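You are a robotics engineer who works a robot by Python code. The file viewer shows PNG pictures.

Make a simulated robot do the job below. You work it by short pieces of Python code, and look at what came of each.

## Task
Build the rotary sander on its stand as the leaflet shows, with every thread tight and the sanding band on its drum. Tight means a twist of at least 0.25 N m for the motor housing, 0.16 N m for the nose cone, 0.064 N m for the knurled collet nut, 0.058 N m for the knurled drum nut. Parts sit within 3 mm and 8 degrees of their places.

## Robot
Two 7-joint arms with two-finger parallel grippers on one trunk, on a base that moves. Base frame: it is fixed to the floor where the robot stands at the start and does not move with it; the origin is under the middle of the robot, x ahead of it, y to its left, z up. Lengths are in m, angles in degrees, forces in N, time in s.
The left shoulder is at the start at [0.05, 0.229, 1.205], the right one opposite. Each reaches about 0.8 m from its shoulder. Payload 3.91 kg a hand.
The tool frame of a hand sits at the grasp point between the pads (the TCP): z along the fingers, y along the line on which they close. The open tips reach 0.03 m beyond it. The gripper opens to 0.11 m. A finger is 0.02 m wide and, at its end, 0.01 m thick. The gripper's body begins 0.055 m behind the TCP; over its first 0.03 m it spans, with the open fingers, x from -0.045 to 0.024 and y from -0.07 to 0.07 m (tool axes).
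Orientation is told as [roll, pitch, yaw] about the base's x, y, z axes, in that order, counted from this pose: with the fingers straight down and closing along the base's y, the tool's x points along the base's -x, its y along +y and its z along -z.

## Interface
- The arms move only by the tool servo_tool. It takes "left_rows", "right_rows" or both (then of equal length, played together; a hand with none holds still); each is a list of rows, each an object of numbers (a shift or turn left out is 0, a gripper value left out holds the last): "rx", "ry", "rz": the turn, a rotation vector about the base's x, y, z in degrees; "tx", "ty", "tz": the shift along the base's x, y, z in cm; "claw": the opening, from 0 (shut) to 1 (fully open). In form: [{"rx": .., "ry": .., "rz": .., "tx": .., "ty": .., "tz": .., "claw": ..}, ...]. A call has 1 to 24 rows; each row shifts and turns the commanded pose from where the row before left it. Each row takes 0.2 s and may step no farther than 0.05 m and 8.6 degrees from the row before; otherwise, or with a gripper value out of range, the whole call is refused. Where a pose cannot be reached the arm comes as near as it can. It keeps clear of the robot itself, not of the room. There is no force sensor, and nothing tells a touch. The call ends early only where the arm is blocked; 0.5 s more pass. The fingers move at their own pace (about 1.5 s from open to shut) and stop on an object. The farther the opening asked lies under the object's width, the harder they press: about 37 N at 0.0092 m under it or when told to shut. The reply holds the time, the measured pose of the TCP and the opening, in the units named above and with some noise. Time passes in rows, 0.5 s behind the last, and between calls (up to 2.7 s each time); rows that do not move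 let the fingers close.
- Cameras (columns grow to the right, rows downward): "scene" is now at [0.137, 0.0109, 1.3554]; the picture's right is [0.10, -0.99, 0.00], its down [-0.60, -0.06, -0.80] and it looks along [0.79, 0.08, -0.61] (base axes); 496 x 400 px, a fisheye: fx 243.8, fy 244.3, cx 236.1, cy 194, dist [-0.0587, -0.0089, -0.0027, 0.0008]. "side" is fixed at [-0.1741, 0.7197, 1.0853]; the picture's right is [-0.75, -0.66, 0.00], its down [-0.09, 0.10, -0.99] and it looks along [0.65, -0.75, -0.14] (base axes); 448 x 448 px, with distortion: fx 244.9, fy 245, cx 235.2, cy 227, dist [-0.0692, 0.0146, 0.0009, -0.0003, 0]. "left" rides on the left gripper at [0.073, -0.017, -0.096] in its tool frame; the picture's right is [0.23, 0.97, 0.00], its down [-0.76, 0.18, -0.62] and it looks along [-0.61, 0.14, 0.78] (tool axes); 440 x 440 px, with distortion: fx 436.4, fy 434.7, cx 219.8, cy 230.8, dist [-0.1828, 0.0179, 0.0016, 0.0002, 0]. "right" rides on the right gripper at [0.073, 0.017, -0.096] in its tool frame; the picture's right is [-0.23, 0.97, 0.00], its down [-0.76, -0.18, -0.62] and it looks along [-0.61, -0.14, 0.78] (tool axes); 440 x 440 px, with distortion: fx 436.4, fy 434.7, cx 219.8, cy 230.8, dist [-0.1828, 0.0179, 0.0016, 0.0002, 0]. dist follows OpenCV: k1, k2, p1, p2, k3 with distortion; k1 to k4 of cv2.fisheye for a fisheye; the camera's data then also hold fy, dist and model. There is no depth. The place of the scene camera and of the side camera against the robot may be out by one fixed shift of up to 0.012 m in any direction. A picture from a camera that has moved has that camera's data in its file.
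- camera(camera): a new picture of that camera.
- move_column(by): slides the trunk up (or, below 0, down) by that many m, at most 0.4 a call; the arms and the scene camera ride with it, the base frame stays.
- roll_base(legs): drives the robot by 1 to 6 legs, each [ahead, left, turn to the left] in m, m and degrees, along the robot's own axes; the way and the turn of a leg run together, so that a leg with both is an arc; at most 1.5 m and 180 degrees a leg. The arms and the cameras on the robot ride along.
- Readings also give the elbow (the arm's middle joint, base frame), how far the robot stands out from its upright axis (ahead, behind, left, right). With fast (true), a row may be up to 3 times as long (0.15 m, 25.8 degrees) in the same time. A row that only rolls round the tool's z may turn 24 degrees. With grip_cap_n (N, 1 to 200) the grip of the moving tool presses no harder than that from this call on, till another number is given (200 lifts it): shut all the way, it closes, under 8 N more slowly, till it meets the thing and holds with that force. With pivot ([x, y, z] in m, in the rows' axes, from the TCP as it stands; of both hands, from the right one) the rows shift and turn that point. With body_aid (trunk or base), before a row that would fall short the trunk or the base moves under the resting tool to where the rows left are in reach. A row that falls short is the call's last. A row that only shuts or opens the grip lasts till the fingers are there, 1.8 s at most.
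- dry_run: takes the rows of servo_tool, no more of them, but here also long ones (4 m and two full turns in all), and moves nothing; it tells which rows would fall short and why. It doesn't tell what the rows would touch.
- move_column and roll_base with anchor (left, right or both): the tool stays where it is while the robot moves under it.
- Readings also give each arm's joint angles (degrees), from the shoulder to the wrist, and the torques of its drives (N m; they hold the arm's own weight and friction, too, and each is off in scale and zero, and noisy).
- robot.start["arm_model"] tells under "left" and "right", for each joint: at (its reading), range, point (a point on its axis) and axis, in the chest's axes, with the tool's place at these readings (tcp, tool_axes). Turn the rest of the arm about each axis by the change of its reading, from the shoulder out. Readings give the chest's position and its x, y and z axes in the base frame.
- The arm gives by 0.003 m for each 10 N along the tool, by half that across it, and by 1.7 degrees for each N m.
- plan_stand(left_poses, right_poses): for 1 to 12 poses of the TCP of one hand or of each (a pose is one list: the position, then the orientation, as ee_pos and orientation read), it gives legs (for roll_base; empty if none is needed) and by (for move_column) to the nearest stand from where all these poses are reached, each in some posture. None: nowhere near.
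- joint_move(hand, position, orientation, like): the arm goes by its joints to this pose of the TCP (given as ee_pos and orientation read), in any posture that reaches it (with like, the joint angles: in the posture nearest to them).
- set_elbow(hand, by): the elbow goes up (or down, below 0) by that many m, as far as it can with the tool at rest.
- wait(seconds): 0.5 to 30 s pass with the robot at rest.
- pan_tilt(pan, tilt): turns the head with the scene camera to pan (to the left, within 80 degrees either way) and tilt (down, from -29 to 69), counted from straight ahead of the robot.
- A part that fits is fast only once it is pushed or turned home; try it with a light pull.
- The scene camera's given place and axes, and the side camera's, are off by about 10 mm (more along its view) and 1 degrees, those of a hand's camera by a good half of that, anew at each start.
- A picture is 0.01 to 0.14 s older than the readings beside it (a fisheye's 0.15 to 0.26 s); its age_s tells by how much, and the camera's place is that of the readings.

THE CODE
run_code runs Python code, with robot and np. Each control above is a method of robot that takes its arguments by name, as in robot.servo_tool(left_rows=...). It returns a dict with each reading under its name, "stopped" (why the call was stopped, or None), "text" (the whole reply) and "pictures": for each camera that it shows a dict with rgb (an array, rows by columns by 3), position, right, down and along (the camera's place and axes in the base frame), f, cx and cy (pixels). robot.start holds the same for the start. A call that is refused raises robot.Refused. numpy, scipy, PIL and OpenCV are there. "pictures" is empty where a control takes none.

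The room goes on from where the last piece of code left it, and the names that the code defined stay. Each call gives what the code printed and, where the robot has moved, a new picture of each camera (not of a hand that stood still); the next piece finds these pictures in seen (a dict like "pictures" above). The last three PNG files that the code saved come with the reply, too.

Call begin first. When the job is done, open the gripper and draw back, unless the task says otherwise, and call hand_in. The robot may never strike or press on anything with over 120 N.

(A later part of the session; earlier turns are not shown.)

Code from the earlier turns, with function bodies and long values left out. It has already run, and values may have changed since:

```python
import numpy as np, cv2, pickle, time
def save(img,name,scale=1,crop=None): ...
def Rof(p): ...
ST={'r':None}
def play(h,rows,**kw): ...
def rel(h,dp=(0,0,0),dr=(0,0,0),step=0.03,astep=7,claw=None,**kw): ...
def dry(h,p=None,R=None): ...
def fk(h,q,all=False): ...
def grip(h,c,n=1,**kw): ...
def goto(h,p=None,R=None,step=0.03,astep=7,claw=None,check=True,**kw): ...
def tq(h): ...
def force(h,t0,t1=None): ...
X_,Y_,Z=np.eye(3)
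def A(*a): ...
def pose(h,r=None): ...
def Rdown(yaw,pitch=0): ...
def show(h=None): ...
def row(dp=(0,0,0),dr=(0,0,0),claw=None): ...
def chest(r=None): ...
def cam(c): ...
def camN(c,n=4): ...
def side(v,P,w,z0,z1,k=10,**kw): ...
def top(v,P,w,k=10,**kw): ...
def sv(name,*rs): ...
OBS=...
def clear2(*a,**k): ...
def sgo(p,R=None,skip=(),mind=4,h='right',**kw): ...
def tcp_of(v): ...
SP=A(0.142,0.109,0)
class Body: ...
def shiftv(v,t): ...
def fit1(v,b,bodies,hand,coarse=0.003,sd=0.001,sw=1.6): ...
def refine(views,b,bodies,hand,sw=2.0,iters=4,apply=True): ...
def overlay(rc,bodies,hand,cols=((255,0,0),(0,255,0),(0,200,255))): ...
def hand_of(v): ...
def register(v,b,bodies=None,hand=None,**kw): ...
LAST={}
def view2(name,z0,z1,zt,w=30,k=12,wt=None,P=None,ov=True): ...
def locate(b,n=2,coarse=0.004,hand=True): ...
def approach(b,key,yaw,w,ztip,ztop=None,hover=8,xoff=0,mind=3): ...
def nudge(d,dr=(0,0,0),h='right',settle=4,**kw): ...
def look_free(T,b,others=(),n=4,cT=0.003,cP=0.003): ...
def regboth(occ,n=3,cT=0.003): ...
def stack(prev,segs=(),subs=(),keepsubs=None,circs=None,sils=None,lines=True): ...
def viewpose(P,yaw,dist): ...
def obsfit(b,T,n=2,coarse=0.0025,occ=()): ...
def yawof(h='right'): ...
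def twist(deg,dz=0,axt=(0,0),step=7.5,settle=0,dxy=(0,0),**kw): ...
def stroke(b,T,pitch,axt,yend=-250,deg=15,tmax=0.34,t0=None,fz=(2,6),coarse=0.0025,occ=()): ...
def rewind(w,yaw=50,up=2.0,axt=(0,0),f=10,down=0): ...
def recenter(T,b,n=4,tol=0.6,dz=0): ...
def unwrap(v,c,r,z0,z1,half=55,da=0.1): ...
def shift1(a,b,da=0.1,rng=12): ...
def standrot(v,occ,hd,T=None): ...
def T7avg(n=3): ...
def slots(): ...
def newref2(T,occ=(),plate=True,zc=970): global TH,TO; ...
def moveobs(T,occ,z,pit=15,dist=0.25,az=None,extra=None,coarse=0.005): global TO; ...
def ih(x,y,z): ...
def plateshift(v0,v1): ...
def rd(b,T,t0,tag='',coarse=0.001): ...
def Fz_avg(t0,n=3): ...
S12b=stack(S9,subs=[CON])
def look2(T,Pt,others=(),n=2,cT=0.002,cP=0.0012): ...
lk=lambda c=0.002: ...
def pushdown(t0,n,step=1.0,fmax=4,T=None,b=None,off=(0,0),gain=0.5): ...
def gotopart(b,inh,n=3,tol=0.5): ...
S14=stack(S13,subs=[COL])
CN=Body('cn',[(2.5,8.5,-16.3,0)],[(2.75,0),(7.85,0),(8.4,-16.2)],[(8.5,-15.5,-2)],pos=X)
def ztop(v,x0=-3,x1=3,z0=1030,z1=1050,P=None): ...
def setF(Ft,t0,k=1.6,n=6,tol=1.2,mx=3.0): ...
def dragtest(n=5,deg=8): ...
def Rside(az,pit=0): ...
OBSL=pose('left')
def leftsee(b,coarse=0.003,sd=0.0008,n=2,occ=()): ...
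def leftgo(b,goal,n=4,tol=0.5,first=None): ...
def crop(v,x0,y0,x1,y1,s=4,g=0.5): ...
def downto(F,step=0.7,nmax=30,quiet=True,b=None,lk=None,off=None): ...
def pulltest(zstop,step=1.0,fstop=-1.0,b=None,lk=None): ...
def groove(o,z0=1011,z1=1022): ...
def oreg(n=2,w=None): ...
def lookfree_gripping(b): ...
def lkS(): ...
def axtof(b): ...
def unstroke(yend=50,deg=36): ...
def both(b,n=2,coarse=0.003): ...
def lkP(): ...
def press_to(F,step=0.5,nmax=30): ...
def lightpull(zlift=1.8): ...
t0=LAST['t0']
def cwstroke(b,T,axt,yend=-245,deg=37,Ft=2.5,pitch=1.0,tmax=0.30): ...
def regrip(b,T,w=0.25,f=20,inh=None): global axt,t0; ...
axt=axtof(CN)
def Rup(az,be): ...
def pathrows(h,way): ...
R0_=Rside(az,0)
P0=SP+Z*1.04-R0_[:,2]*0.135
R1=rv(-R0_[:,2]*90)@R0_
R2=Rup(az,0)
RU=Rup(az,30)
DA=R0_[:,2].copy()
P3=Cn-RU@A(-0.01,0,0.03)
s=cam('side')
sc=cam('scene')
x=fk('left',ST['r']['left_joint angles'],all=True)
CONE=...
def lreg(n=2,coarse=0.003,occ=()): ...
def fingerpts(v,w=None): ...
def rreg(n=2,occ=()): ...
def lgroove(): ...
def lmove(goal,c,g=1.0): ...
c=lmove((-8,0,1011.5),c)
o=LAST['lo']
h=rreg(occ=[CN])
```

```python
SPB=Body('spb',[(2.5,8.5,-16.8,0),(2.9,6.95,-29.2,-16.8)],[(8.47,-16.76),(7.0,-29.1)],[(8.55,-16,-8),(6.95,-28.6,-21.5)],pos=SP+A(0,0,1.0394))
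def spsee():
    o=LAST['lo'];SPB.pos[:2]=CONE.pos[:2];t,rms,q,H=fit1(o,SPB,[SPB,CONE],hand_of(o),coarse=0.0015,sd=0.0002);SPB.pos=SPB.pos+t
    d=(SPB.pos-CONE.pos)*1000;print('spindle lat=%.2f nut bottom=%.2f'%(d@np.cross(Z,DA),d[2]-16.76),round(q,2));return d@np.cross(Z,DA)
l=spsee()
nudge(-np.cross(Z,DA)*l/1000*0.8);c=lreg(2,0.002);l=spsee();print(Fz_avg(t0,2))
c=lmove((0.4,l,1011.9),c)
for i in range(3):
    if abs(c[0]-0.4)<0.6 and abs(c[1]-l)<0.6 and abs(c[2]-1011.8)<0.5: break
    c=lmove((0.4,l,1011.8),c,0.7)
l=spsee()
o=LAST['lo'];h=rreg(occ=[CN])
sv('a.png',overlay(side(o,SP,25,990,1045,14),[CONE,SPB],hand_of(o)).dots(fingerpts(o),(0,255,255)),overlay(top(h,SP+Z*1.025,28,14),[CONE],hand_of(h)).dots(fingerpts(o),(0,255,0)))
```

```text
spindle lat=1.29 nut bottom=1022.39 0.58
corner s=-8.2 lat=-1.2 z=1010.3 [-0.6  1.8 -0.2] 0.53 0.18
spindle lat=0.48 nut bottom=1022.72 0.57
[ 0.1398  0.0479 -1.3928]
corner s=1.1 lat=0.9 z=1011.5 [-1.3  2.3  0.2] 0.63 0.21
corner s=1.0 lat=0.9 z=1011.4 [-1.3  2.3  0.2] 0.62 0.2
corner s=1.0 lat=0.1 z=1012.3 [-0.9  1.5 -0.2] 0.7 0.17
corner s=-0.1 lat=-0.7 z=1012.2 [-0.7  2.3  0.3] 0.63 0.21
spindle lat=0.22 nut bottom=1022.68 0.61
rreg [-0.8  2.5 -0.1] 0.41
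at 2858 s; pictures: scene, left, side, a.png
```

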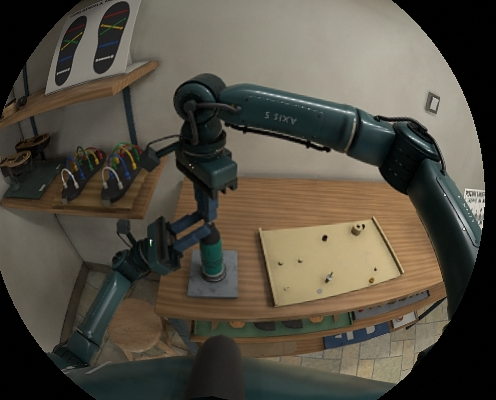

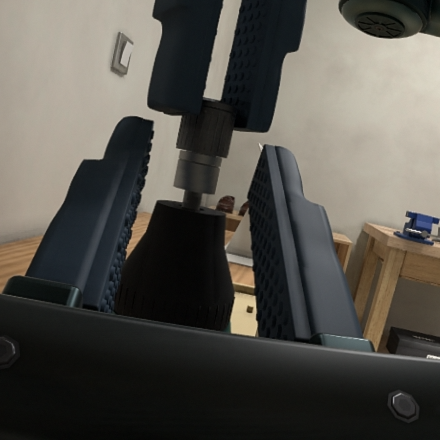

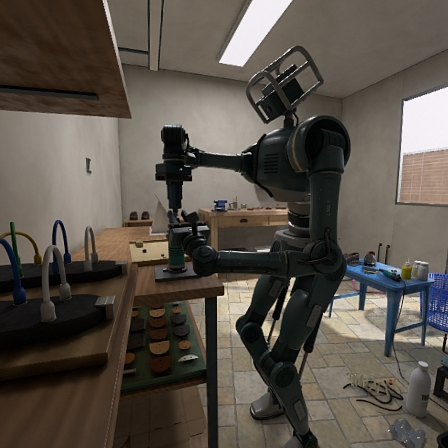

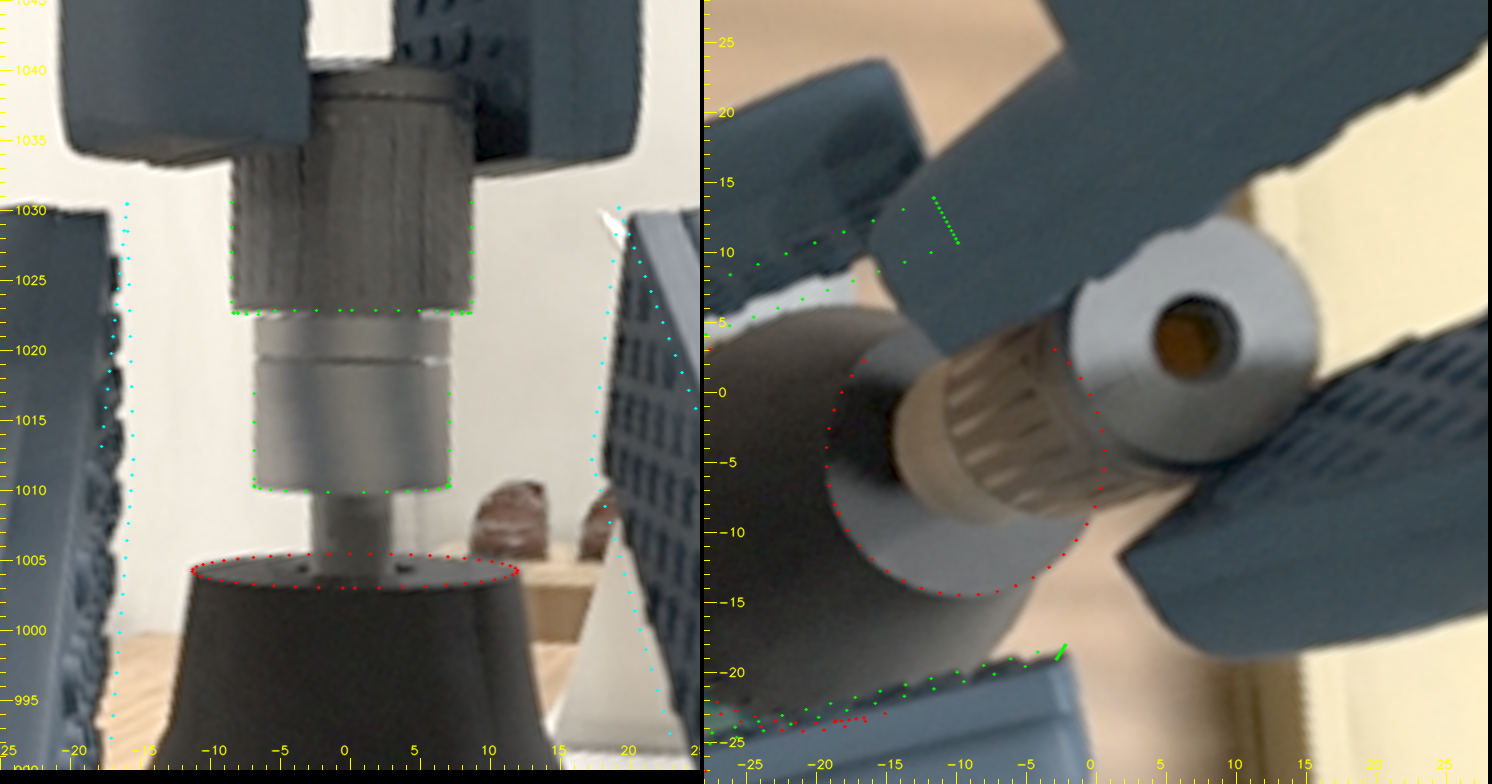

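```python
c=lmove((0.3,0.2,1011.9),c,0.5)
tl0=tq('left');t1=tq('right')
for w in (0.21,0.17):
    grip('left',w,grip_cap_n=5);print(ST['r']['left_gripper_width'],np.round(-force('left',tl0)[:3],1),Fz_avg(t1,1))
grip('left',0.0,grip_cap_n=5);play('left',[row()]*3);print(ST['r']['left_gripper_width'],np.round(-force('left',tl0)[:3],1),Fz_avg(t1,1))
c=lreg(2,0.002);l=spsee()
o=LAST['lo'];h=rreg(occ=[CN])
sv('a.png',overlay(side(o,SP,25,990,1045,14),[CONE,SPB],hand_of(o)).dots(fingerpts(o),(0,255,255)),overlay(top(h,SP+Z*1.025,28,14),[CONE],hand_of(h)).dots(fingerpts(o),(0,255,0)))
```

```text
corner s=0.0 lat=0.5 z=1011.2 [-1.2  2.3  0.2] 0.61 0.21
0.0226 [-1.2 -2.2  0.7] [-0.1159  0.1737 -0.0547]
0.0187 [-0.3 -1.1  0.3] [-0.3436  0.4221  0.1898]
0.0131 [-0.5 -0.5  0.8] [0.1224 1.6194 0.0765]
corner s=-0.8 lat=1.3 z=1010.8 [-0.3  1.4  0.1] 0.54 0.19
spindle lat=0.88 nut bottom=1022.70 0.45
rreg [-1.1 -0.1 -0.5] 0.12
at 2863 s; pictures: scene, left, side, a.png
```

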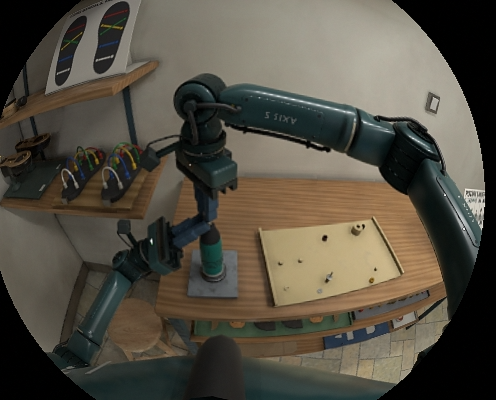

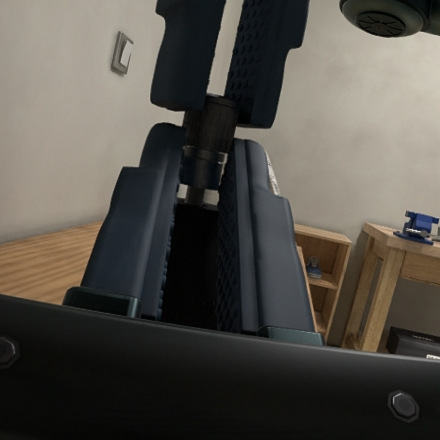

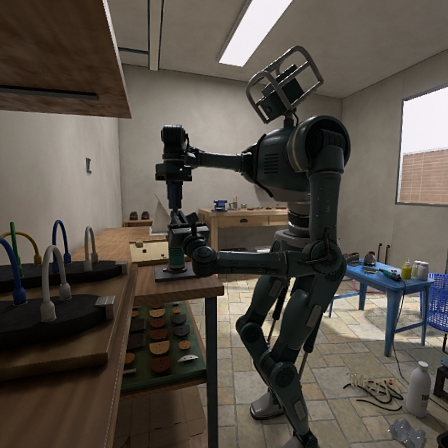

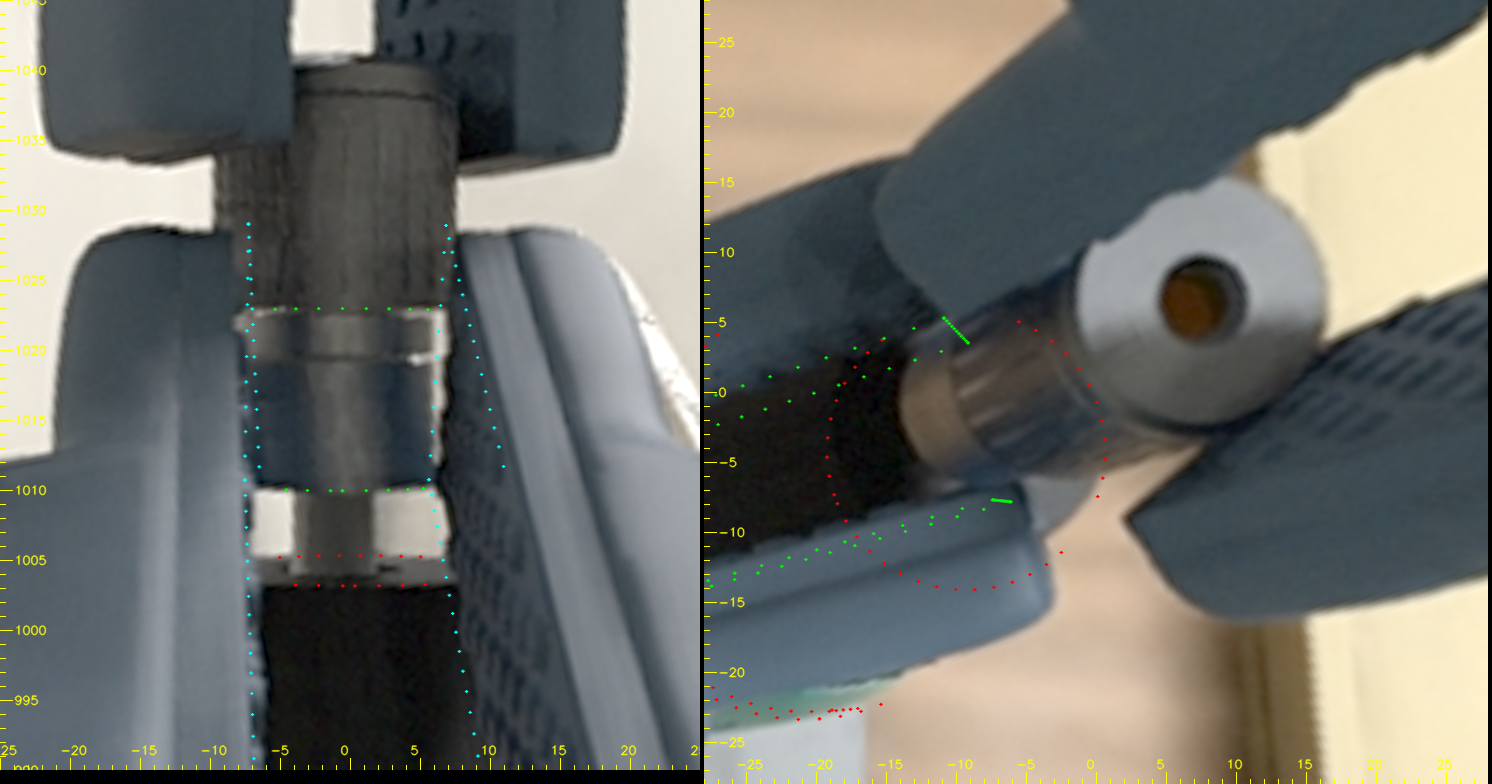

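```python
grip('left',0.2);c=lreg(2,0.002)
for i in range(4):
    c=lmove((0.6,0.5,1012.1),c,0.6)
    if abs(c[0]-0.6)<0.6 and abs(c[1]-0.5)<0.7 and abs(c[2]-1012.1)<0.5: break
l=spsee()
tl0=tq('left');t1=tq('right')
for f_ in (5,15,25):
    grip('left',0.0,grip_cap_n=f_);play('left',[row()]*2);print(ST['r']['left_gripper_width'],np.round(-force('left',tl0)[:3],1),Fz_avg(t1,1))
    if ST['r']['left_gripper_width']<0.0115 or ST['r']['left_gripper_width']>0.0143: break
c=lreg(2,0.002);l=spsee()
o=LAST['lo']
sv('a.png',overlay(side(o,SP,25,990,1045,14),[CONE,SPB],hand_of(o)))
```

```text
corner s=-0.1 lat=0.5 z=1011.6 [-0.9  2.3 -0.1] 0.63 0.22
corner s=-0.5 lat=1.0 z=1012.0 [-0.7  1.6 -0.1] 0.62 0.21
corner s=0.3 lat=0.9 z=1011.9 [-0.6  1.9  0.1] 0.66 0.19
spindle lat=0.23 nut bottom=1022.82 0.44
0.0135 [-1.9 -1.4 -0.5] [2.4745 0.6235 0.7799]
0.013 [-2.   0.1 -1.9] [2.0927 0.5447 0.3541]
0.0127 [-2.4 -1.1 -0.7] [2.6632 0.4439 1.495 ]
corner s=-0.4 lat=0.6 z=1012.1 [-0.4  2.2  0.2] 0.61 0.14
spindle lat=0.43 nut bottom=1023.39 0.41
at 2872 s; pictures: scene, side, a.png
```

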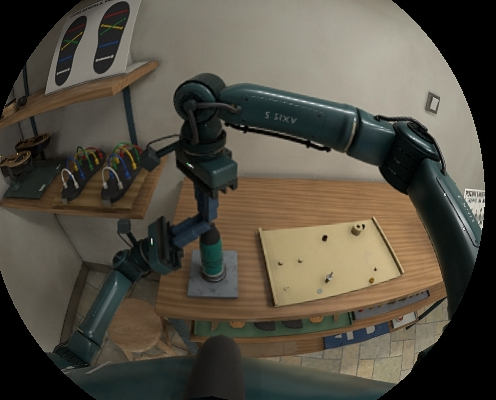

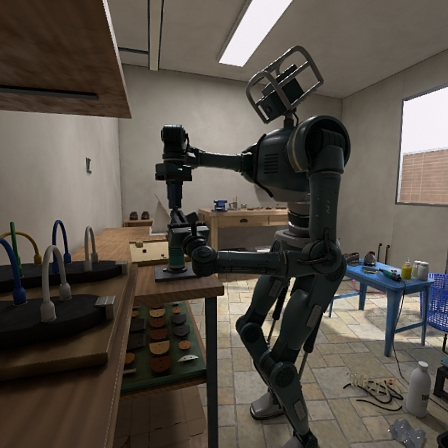

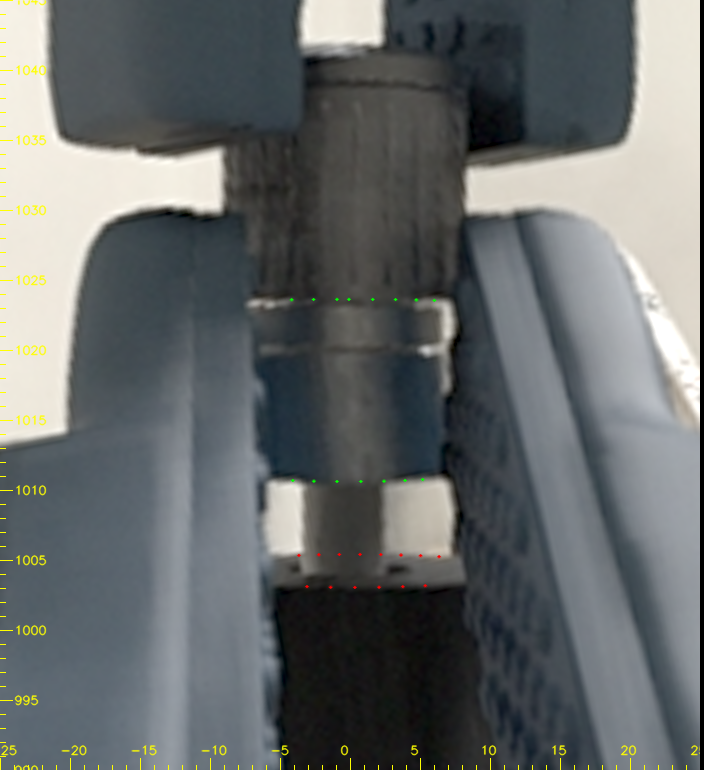

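```python
import io,contextlib
def quiet(fn,*a,**k):
    with contextlib.redirect_stdout(io.StringIO()): return fn(*a,**k)
LOG=[]
for i in range(9):
    r=twist(3,dz=0.1 if i<3 else 0,axt=axt);T7=r['right_joint torques'][6];c=quiet(lreg,1,0.001);quiet(spsee);nb=SPB.pos[2]*1000-16.76
    LOG.append(T7);print(round(float(yawof()),1),T7,r['left_gripper_width'],np.round(c,1),round(nb,2),np.round(Fz_avg(t1,1),1))
    if r['left_gripper_width']<0.0115 or nb>1023.85: print('stop');break
    if len(LOG)>2 and np.mean(LOG[-3:])>0.30: break
sv('a.png',overlay(side(LAST['lo'],SP,25,990,1045,14),[CONE,SPB],hand_of(LAST['lo'])))
```

```text
-52.9 0.26 0.0126 [  -0.2    0.3 1012.1] 1023.37 [2.6 1.2 1.5]
-55.8 0.28 0.0126 [  -0.2    0.7 1011.6] 1022.94 [1.5 0.9 1.5]
-58.9 0.31 0.0127 [  -0.1    0.8 1011.5] 1022.83 [0.6 0.3 1.7]
-62.1 0.19 0.0126 [   0.5    0.7 1011.6] 1022.97 [3.4 0.1 2. ]
-64.6 0.28 0.0126 [   0.     0.8 1011.6] 1022.96 [3.1 0.4 2.1]
-68.0 0.27 0.0126 [   0.3    1.1 1011.7] 1022.99 [ 3.3 -1.1  2.5]
-70.7 0.29 0.0126 [   0.5    0.8 1011.6] 1022.97 [ 0.9 -0.9  1.7]
-73.6 0.28 0.0126 [   0.3    0.8 1011.8] 1023.11 [ 3.3 -1.4  2.2]
-76.9 0.31 0.0126 [   0.4    0.7 1011.8] 1023.1 [ 0.9 -0.6  2.3]
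at 2879 s; pictures: scene, right, side, a.png
```

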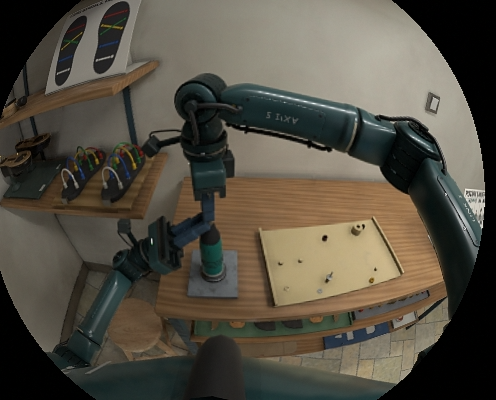

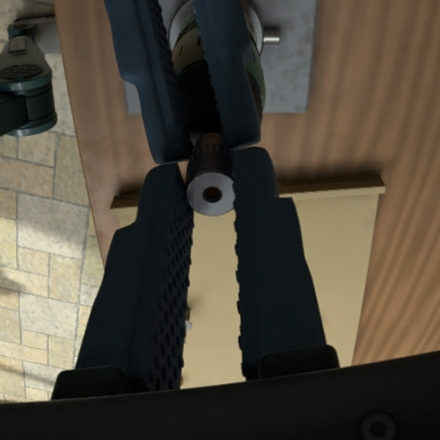

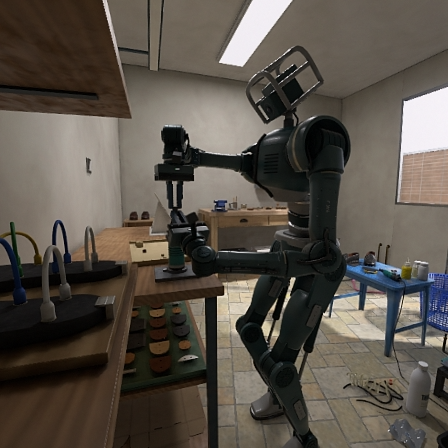

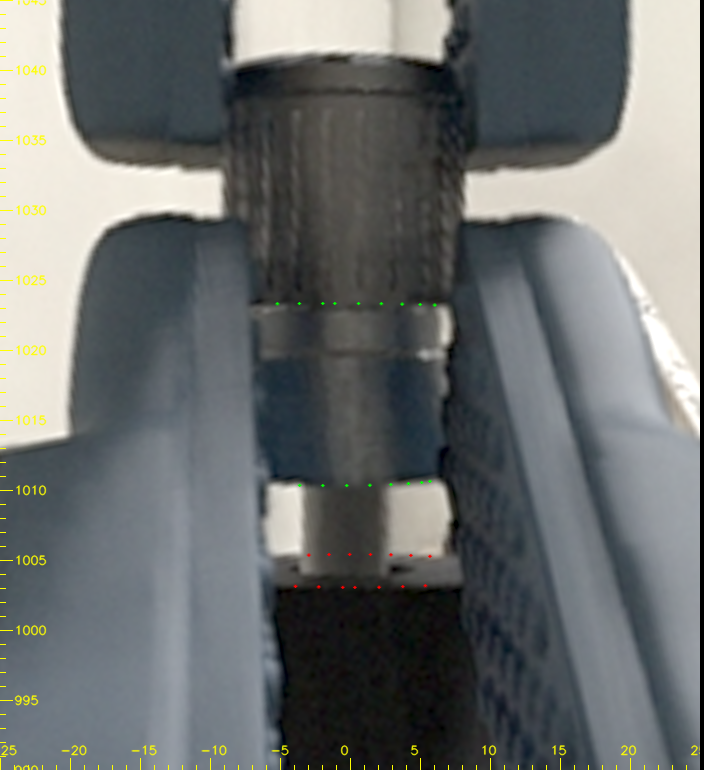

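```python
grip('left',0.0,grip_cap_n=200);c=quiet(lreg,1,0.001);quiet(spsee);print(ST['r']['left_gripper_width'],np.round(c,1),SPB.pos[2]*1000-16.76,Fz_avg(t1,1))
LOG=[]
if ST['r']['left_gripper_width']>0.011 and SPB.pos[2]*1000-16.76<1023.85:
  for i in range(7):
    r=twist(3,axt=axt);T7=r['right_joint torques'][6];c=quiet(lreg,1,0.001);quiet(spsee);nb=SPB.pos[2]*1000-16.76
    LOG.append(T7);print(round(float(yawof()),1),T7,r['left_gripper_width'],np.round(c,1),round(nb,2),np.round(Fz_avg(t1,1),1))
    if r['left_gripper_width']<0.011 or nb>1023.85: print('stop');break
    if len(LOG)>2 and np.mean(LOG[-3:])>0.33: break
sv('a.png',overlay(side(LAST['lo'],SP,25,990,1045,14),[CONE,SPB],hand_of(LAST['lo'])))
```

```text
0.0127 [   0.     0.9 1012. ] 1023.3188530172199 [-0.1006  0.0363  2.6957]
-79.9 0.34 0.0127 [  -0.8    0.4 1012.1] 1023.44 [1.1 1.4 1.5]
-82.7 0.33 0.0127 [  -0.4    0.7 1012.1] 1023.42 [2.5 0.4 0.5]
-85.8 0.37 0.0123 [   0.     0.5 1012.3] 1023.6 [2.7 0.5 1.1]
at 2883 s; pictures: scene, right, side, a.png
```

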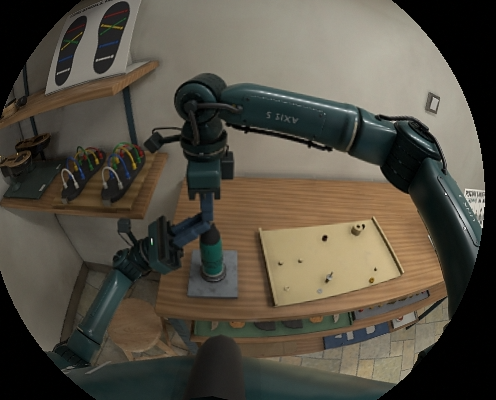

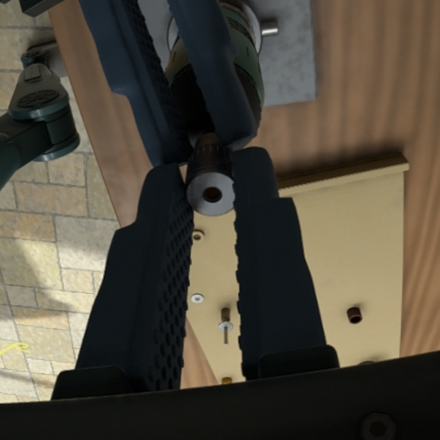

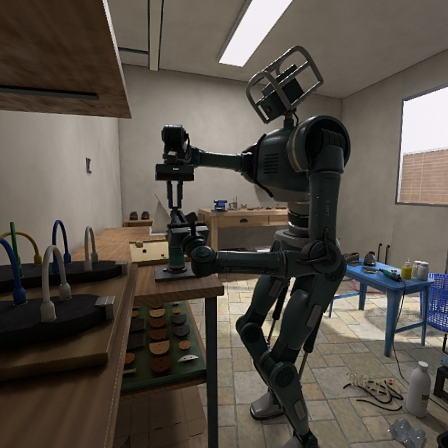

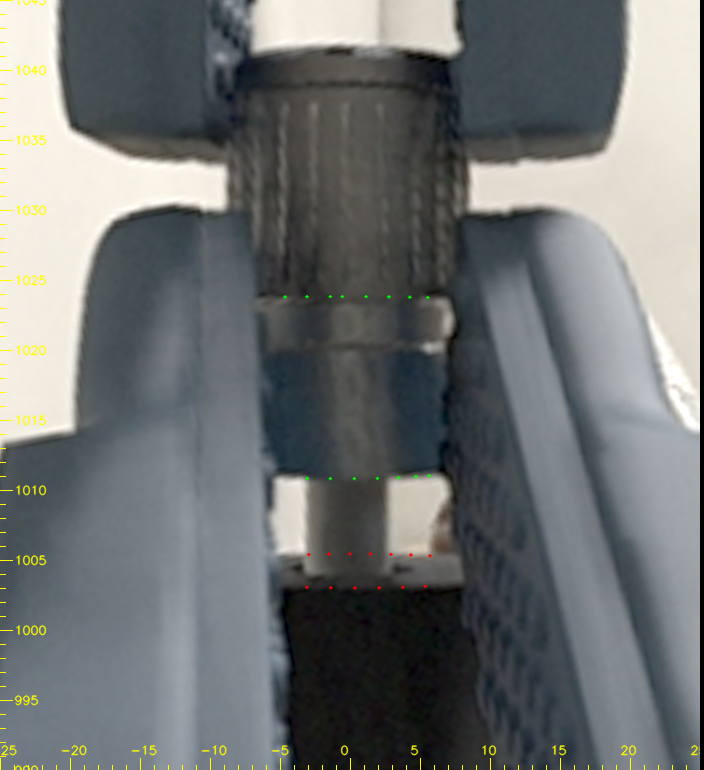

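```python
grip('left',0.32);print('weight',Fz_avg(t0,3),Fz_avg(t1,1))
T=[twist(3,axt=axt)['right_joint torques'][6] for i in range(3)];print('free',T)
rel('left',-DA*0.025,step=0.006);c=lreg(2,0.002);spsee()
for i in range(12):
    nudge(-Z*0.0008);f=Fz_avg(t0,1);quiet(lreg,1,0.001);print(np.round(f,1),lgroove())
    if f[2]>1: break
grip('right',0.28);rel('right',Z*0.03,step=0.008)
quiet(lreg,3,0.001);print(lgroove())
sv('a.png',side(LAST['lo'],SP,25,990,1045,14))
```

```text
weight [-0.7486 -0.2002 -1.8122] [-0.5914 -0.023  -0.234 ]
free [0.18, 0.19, 0.19]
corner s=-24.0 lat=-0.5 z=1011.7 [-1.5  1.6  0. ] 0.47 0.24
spindle lat=-0.29 nut bottom=1022.94 0.61
[-0.5 -0.2 -1.9] 1018.8
[-0.  -0.  -2.1] 1018.0
[-0.4  0.5 -1.7] 1016.45
[-0.4  0.1 -1.9] 1015.7
[-0.2  0.  -1.7] 1014.95
[-0.2  0.1 -1.9] 1015.0
[0.3 0.9 2.5] 1014.9
1015.0
at 2900 s; pictures: scene, right, left, side, a.png
```

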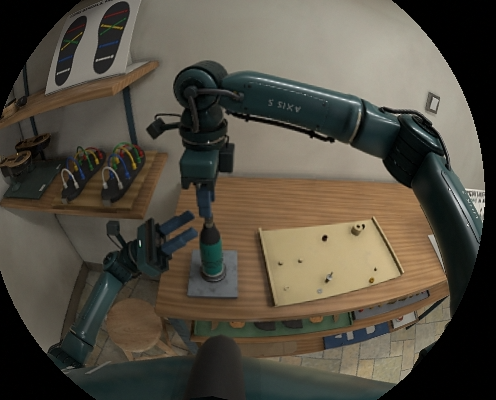

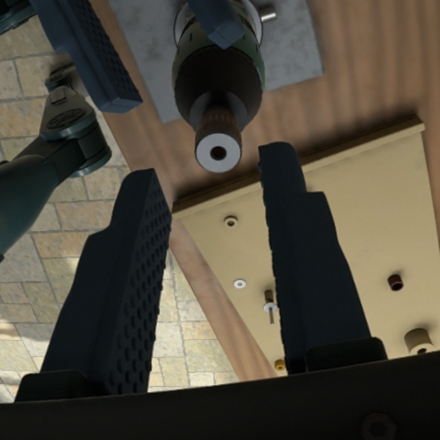

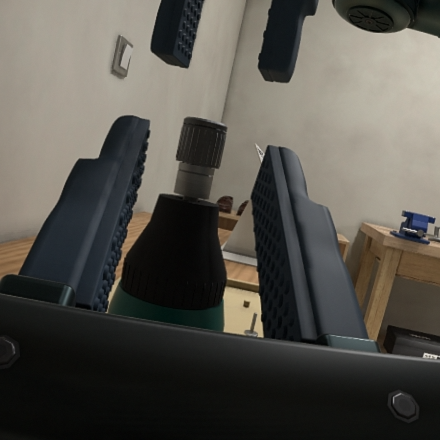

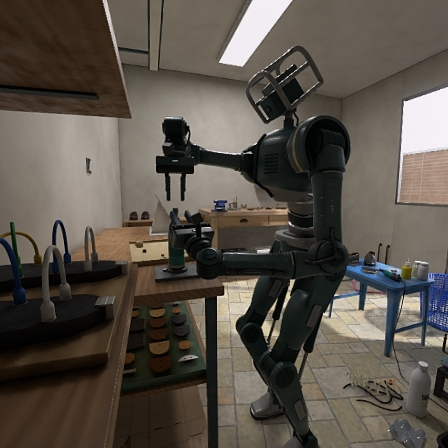

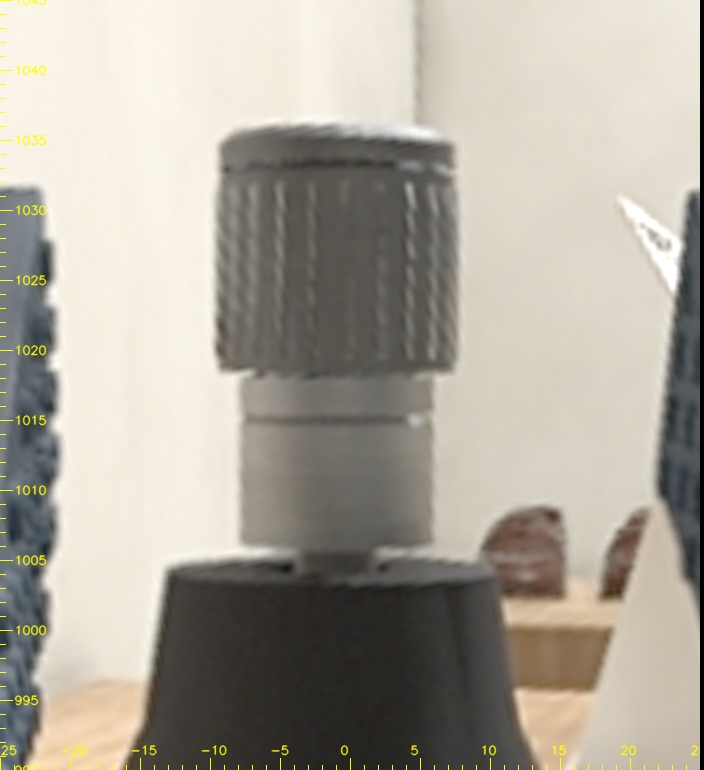

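```python
rel('left',-DA*0.045,step=0.012)
goto('left',P0,R2,step=0.012,astep=5)
goto('left',P0,R1,astep=7);goto('left',P0,R0_,astep=7)
goto('left',*OBSL,step=0.015,astep=5,claw=1.0);goto('left',*OBSL)
twist(-(50-yawof()),step=15)
goto('right',A(0.140,0.1113,1.075),Rdown(50),step=0.01)
LAST.pop('opos',None)
CN.pos=SP+A(0,-0.0003,1.0352)
look_free(S14,CN);print(groove(LAST['o'],1011,1017.5))
view2('a.png',990,1045,1035.2,w=20,k=12)
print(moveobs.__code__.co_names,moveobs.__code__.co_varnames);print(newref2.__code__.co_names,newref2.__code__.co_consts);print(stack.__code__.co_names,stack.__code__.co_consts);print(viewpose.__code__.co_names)
```

```text
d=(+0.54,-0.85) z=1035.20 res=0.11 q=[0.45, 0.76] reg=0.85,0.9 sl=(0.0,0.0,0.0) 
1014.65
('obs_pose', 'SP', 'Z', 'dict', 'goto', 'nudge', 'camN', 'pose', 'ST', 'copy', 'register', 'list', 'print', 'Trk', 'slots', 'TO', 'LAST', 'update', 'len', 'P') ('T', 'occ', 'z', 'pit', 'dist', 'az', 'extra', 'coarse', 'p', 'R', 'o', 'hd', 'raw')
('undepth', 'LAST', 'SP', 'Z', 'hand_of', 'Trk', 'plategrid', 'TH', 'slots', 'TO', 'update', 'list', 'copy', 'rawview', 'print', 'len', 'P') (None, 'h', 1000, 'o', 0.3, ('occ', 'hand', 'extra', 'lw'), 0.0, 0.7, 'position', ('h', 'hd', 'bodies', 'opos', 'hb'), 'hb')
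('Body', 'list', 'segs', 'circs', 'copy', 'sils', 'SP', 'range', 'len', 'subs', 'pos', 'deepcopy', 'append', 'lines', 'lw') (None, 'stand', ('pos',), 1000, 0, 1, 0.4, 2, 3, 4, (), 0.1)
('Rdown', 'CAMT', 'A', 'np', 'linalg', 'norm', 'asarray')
at 2914 s; pictures: scene, right, left, side, a.png
```

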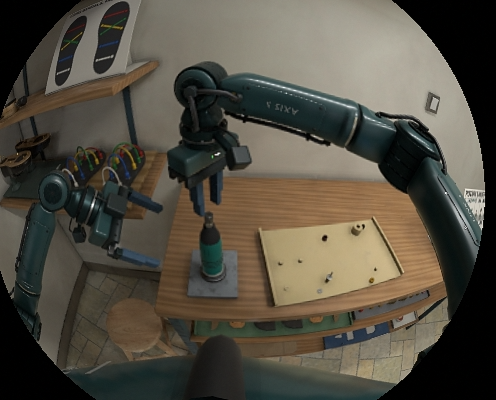

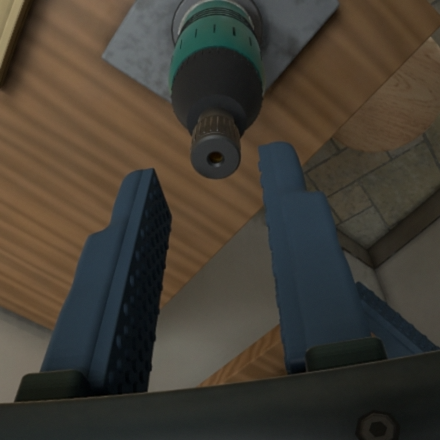

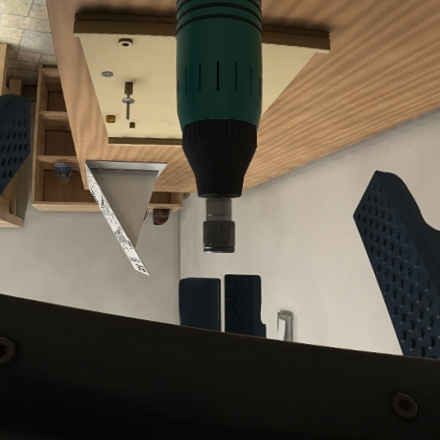

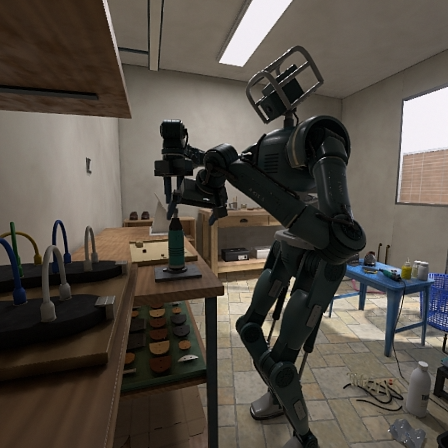

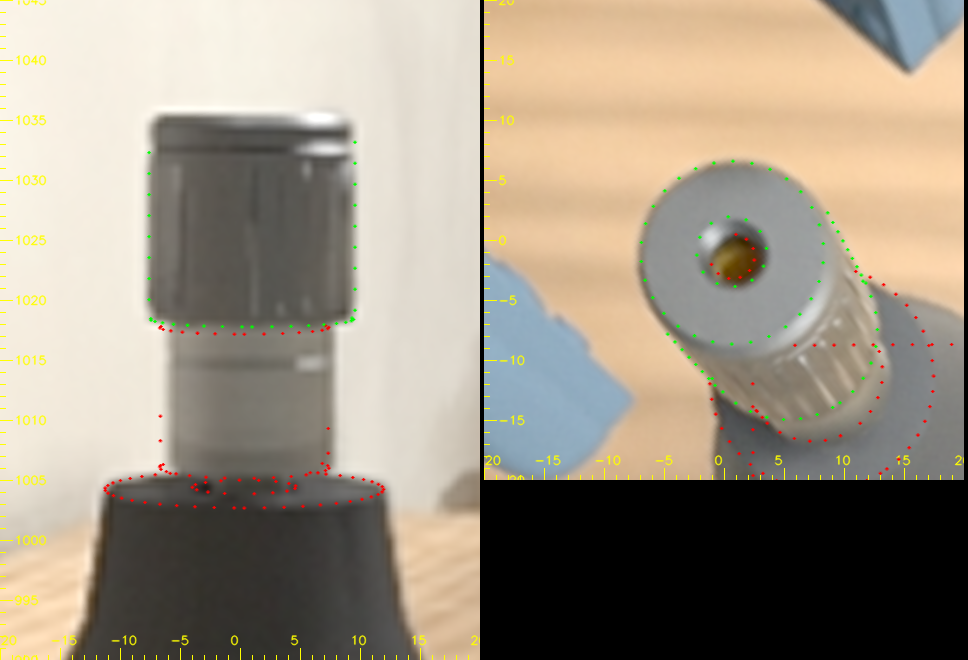

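```python
NUTAX=(CN.pos-SP)[:2]*1000
rel('right',Z*0.03,step=0.01,claw=0.6)
goto('right',A(0.28,0.11,1.10),Rdown(20),step=0.025)
PM=A(0.430,0.075,0.858);V=[]
for yaw in (10,-80):
    p,R=viewpose(PM,yaw,0.185);print(p,clear2(p,R,0.066,[]),dry('right',p,R)[:80])
    sgo(p+Z*0.04,R,step=0.025);sgo(p,R,step=0.015);V.append(camN('right',4))
sv('a.png',*[side(v,PM,20,820,885,12) for v in V])
```

```text
[0.4306 0.0432 0.9273] (34.8, 'mandrel') every row is in reach
[0.3982 0.0744 0.9273] (35.1, 'mandrel') every row is in reach
at 2924 s; pictures: scene, right, side, a.png
```

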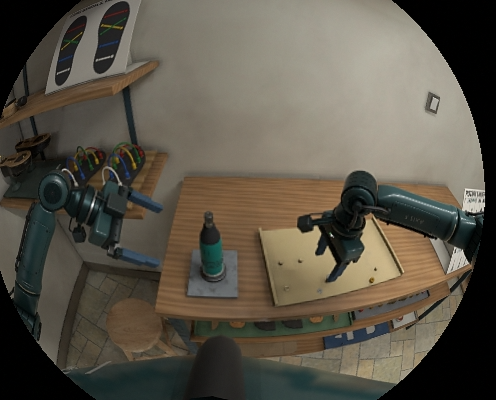

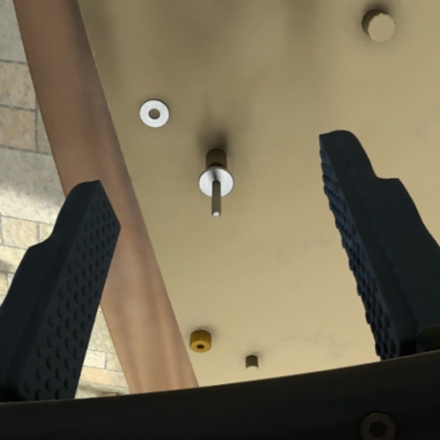

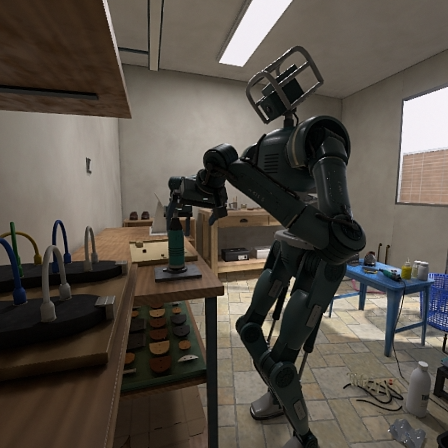

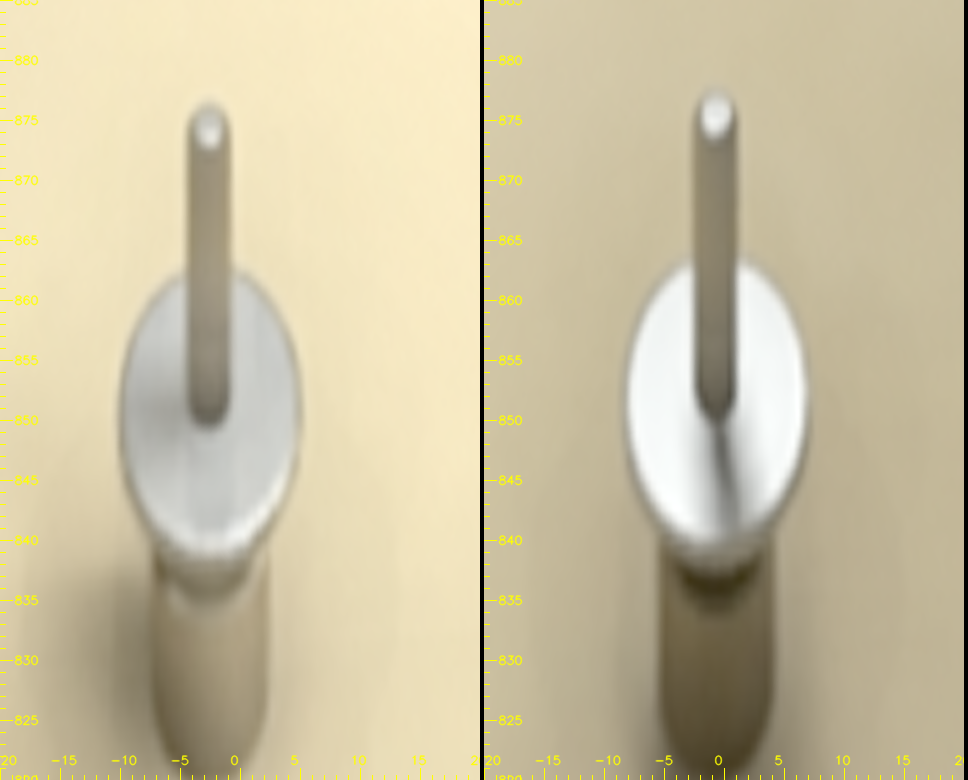

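```python
def tri2(rcs,abz):
    M=np.zeros((3,3));y=np.zeros(3);L_=[]
    for rc,(a,z) in zip(rcs,abz):
        X=rc.O+(a*rc.ex+z*rc.ey)/1000;d=X-rc.v['position'];d/=np.linalg.norm(d);m=np.eye(3)-np.outer(d,d);M+=m;y+=m@X;L_.append((m,X))
    X=np.linalg.solve(M,y);return X,[round(float(np.linalg.norm(m@(X-x)))*1000,2) for m,x in L_]
rcs=[side(v,PM,20,820,885,12) for v in V]
Xt,r=tri2(rcs,[(-2.55,874.0),(-0.6,875.4)]);print(Xt*1000,r)
Xf,r=tri2(rcs,[(-2.45,851.6),(-0.55,852.8)]);print(Xf*1000,r)
MD=Body('md',[(0,1.75,0,23),(0,7.65,-1.6,0),(0,1.6,-21,-1.6)],[(7.5,0),(1.45,22.9)],[(1.75,2,22)],pos=Xf)
VV=[register(v,MD,[MD],hand_of(v),coarse=0.002,sd=0.0003) for v in V];print([v['reg'] for v in VV])
refine(VV,MD,[MD],None)
sv('a.png',*[overlay(side(v,MD.pos,14,825,882,14),[MD],None) for v in VV])
```

```text
[428.2558  74.8867 876.077 ] [1.29, 1.29]
[428.3169  74.8747 853.7523] [1.2, 1.2]
[(array([-0.99, -0.59, -0.38]), 0.28, 0.56), (array([0.85, 0.97, 0.46]), 0.29, 0.54)]
md circs [[7.44, -0.04], [1.24, 22.6]] sils [[1.84, 2.0, 22.0]] q [np.float64(0.6), np.float64(0.0), np.float64(0.93)]
at 2924 s; pictures: a.png
```

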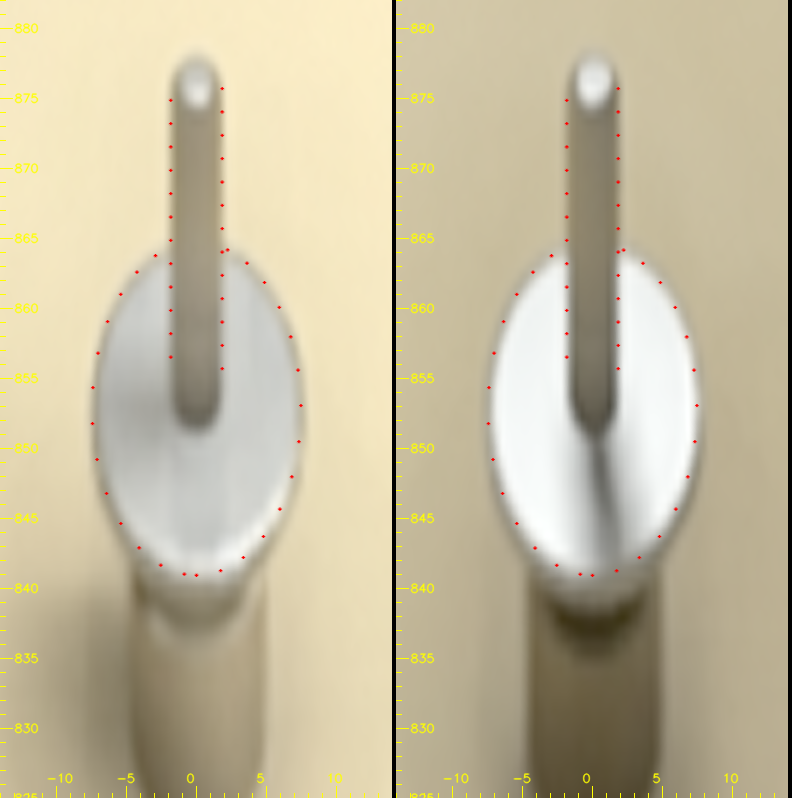

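```python
MD.pos[2]=0.8528;MD.circs=np.array([(7.5,0.0)]);MD.sils=np.array([(1.8,2,22)])
h=approach(MD,'mandrel',-20,18,852.8+9,ztop=876.5)
sv('a.png',overlay(side(h,MD.pos,14,830,882,12),[MD],hand_of(h)))
t0=tq('right')
grip('right',0.0,grip_cap_n=25);print('width',ST['r']['right_gripper_width'],Fz_avg(t0,2))
h=locate(MD,coarse=0.0015);MD.inhand=Rof(h).T@(MD.pos-h['position']);p,R=tcp_of(h);print('in tool',np.round(R.T@(MD.pos-p)*1000,2),MD.q)
for i in range(5):
    nudge(Z*0.002);print(np.round(Fz_avg(t0,1),1))
rel('right',Z*0.024,step=0.004)
h2=camN('right',3);MD.pos=h2['position']+Rof(h2)@MD.inhand
sv('pk.png',overlay(side(h2,MD.pos,14,MD.pos[2]*1000-30,MD.pos[2]*1000+26,12),[MD],hand_of(h2)))
OBS['mandrel']=[(MD.pos[0],MD.pos[1],0.005,0.846)]
```

```text
hover [  0.3   2.8 -60.5] 0.54
low [-0.   0.4 -3.2] 0.45
low [-0.2 -0.5  0.2] 0.49
width 0.0024 [ 0.3369 -1.1506 -0.6021]
in tool [ 0.56  0.68 38.75] 0.9
[ 1.3 -3.1 -0.8]
[-0.3 -1.1 -0.2]
[ 0.4 -1.9 -0.5]
[ 2.5 -2.2 -0.5]
[-0.1 -1.  -0.6]
at 2939 s; pictures: scene, right, side, a.png, pk.png
```

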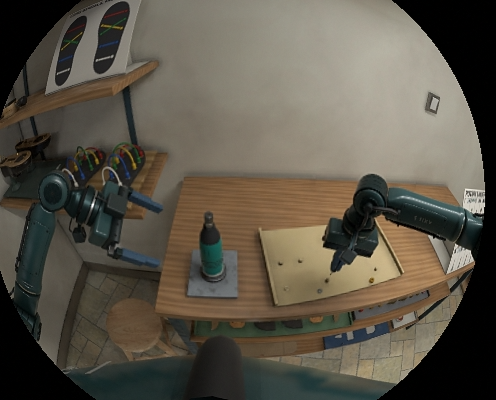

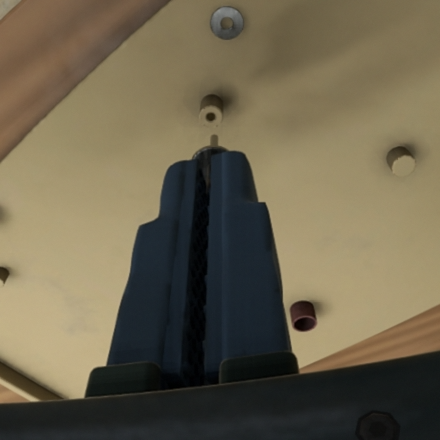

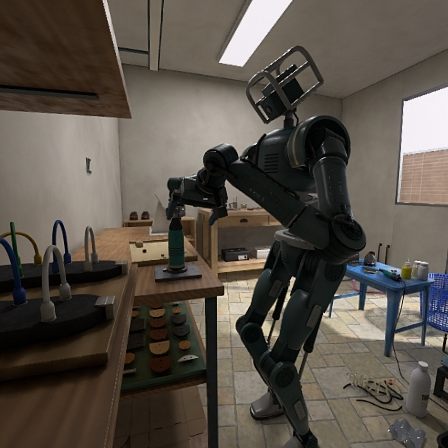

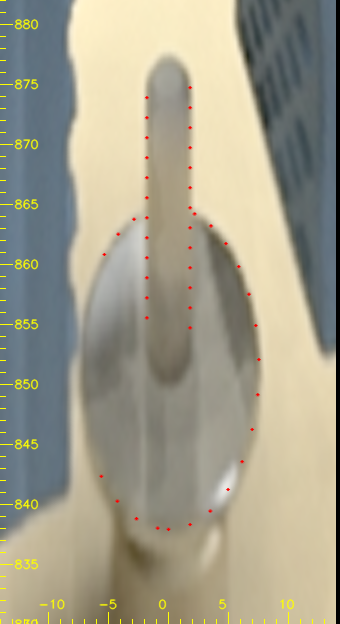

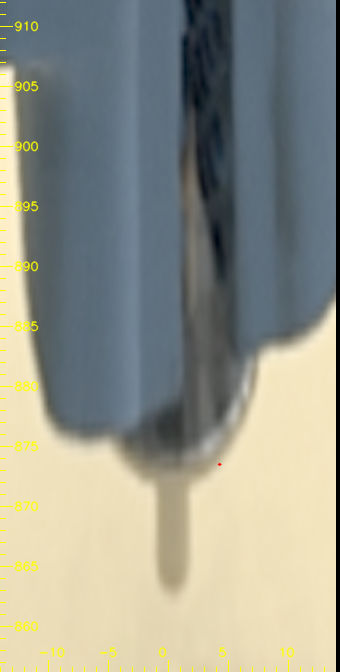

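```python
rel('right',Z*0.08,step=0.025)
goto('right',A(0.28,0.11,1.13),Rdown(20),step=0.025)
goto('right',A(0.1405,0.1105,1.12),Rdown(50),step=0.02)
goto('right',A(0.1405,0.1105,1.107),Rdown(50),step=0.006)
MD.pos=pose('right')[0]-Z*0.039
CN.pos=SP+A(NUTAX[0],NUTAX[1],1035.2)/1000
moveobs(S12b,[CN,MD],1042,pit=3,dist=0.225)
OBSL2=pose('left')
o,h=regboth([CN,MD],n=4,cT=0.004)
print(o['reg'],h['reg'],MD.pos)
sv('a.png',side(o,SP,16,1020,1080,14),side(h,SP,16,1020,1080,14))
```

```text
(array([-2.7 ,  2.24, -0.28]), 0.26, 0.45)
325
(array([ 0.02,  0.01, -0.  ]), 325, np.float64(1.0)) (array([-0.23, -0.55,  1.13]), 973, np.float64(0.67)) [0.1434 0.109  1.0681]
at 2947 s; pictures: scene, right, left, side, a.png
```

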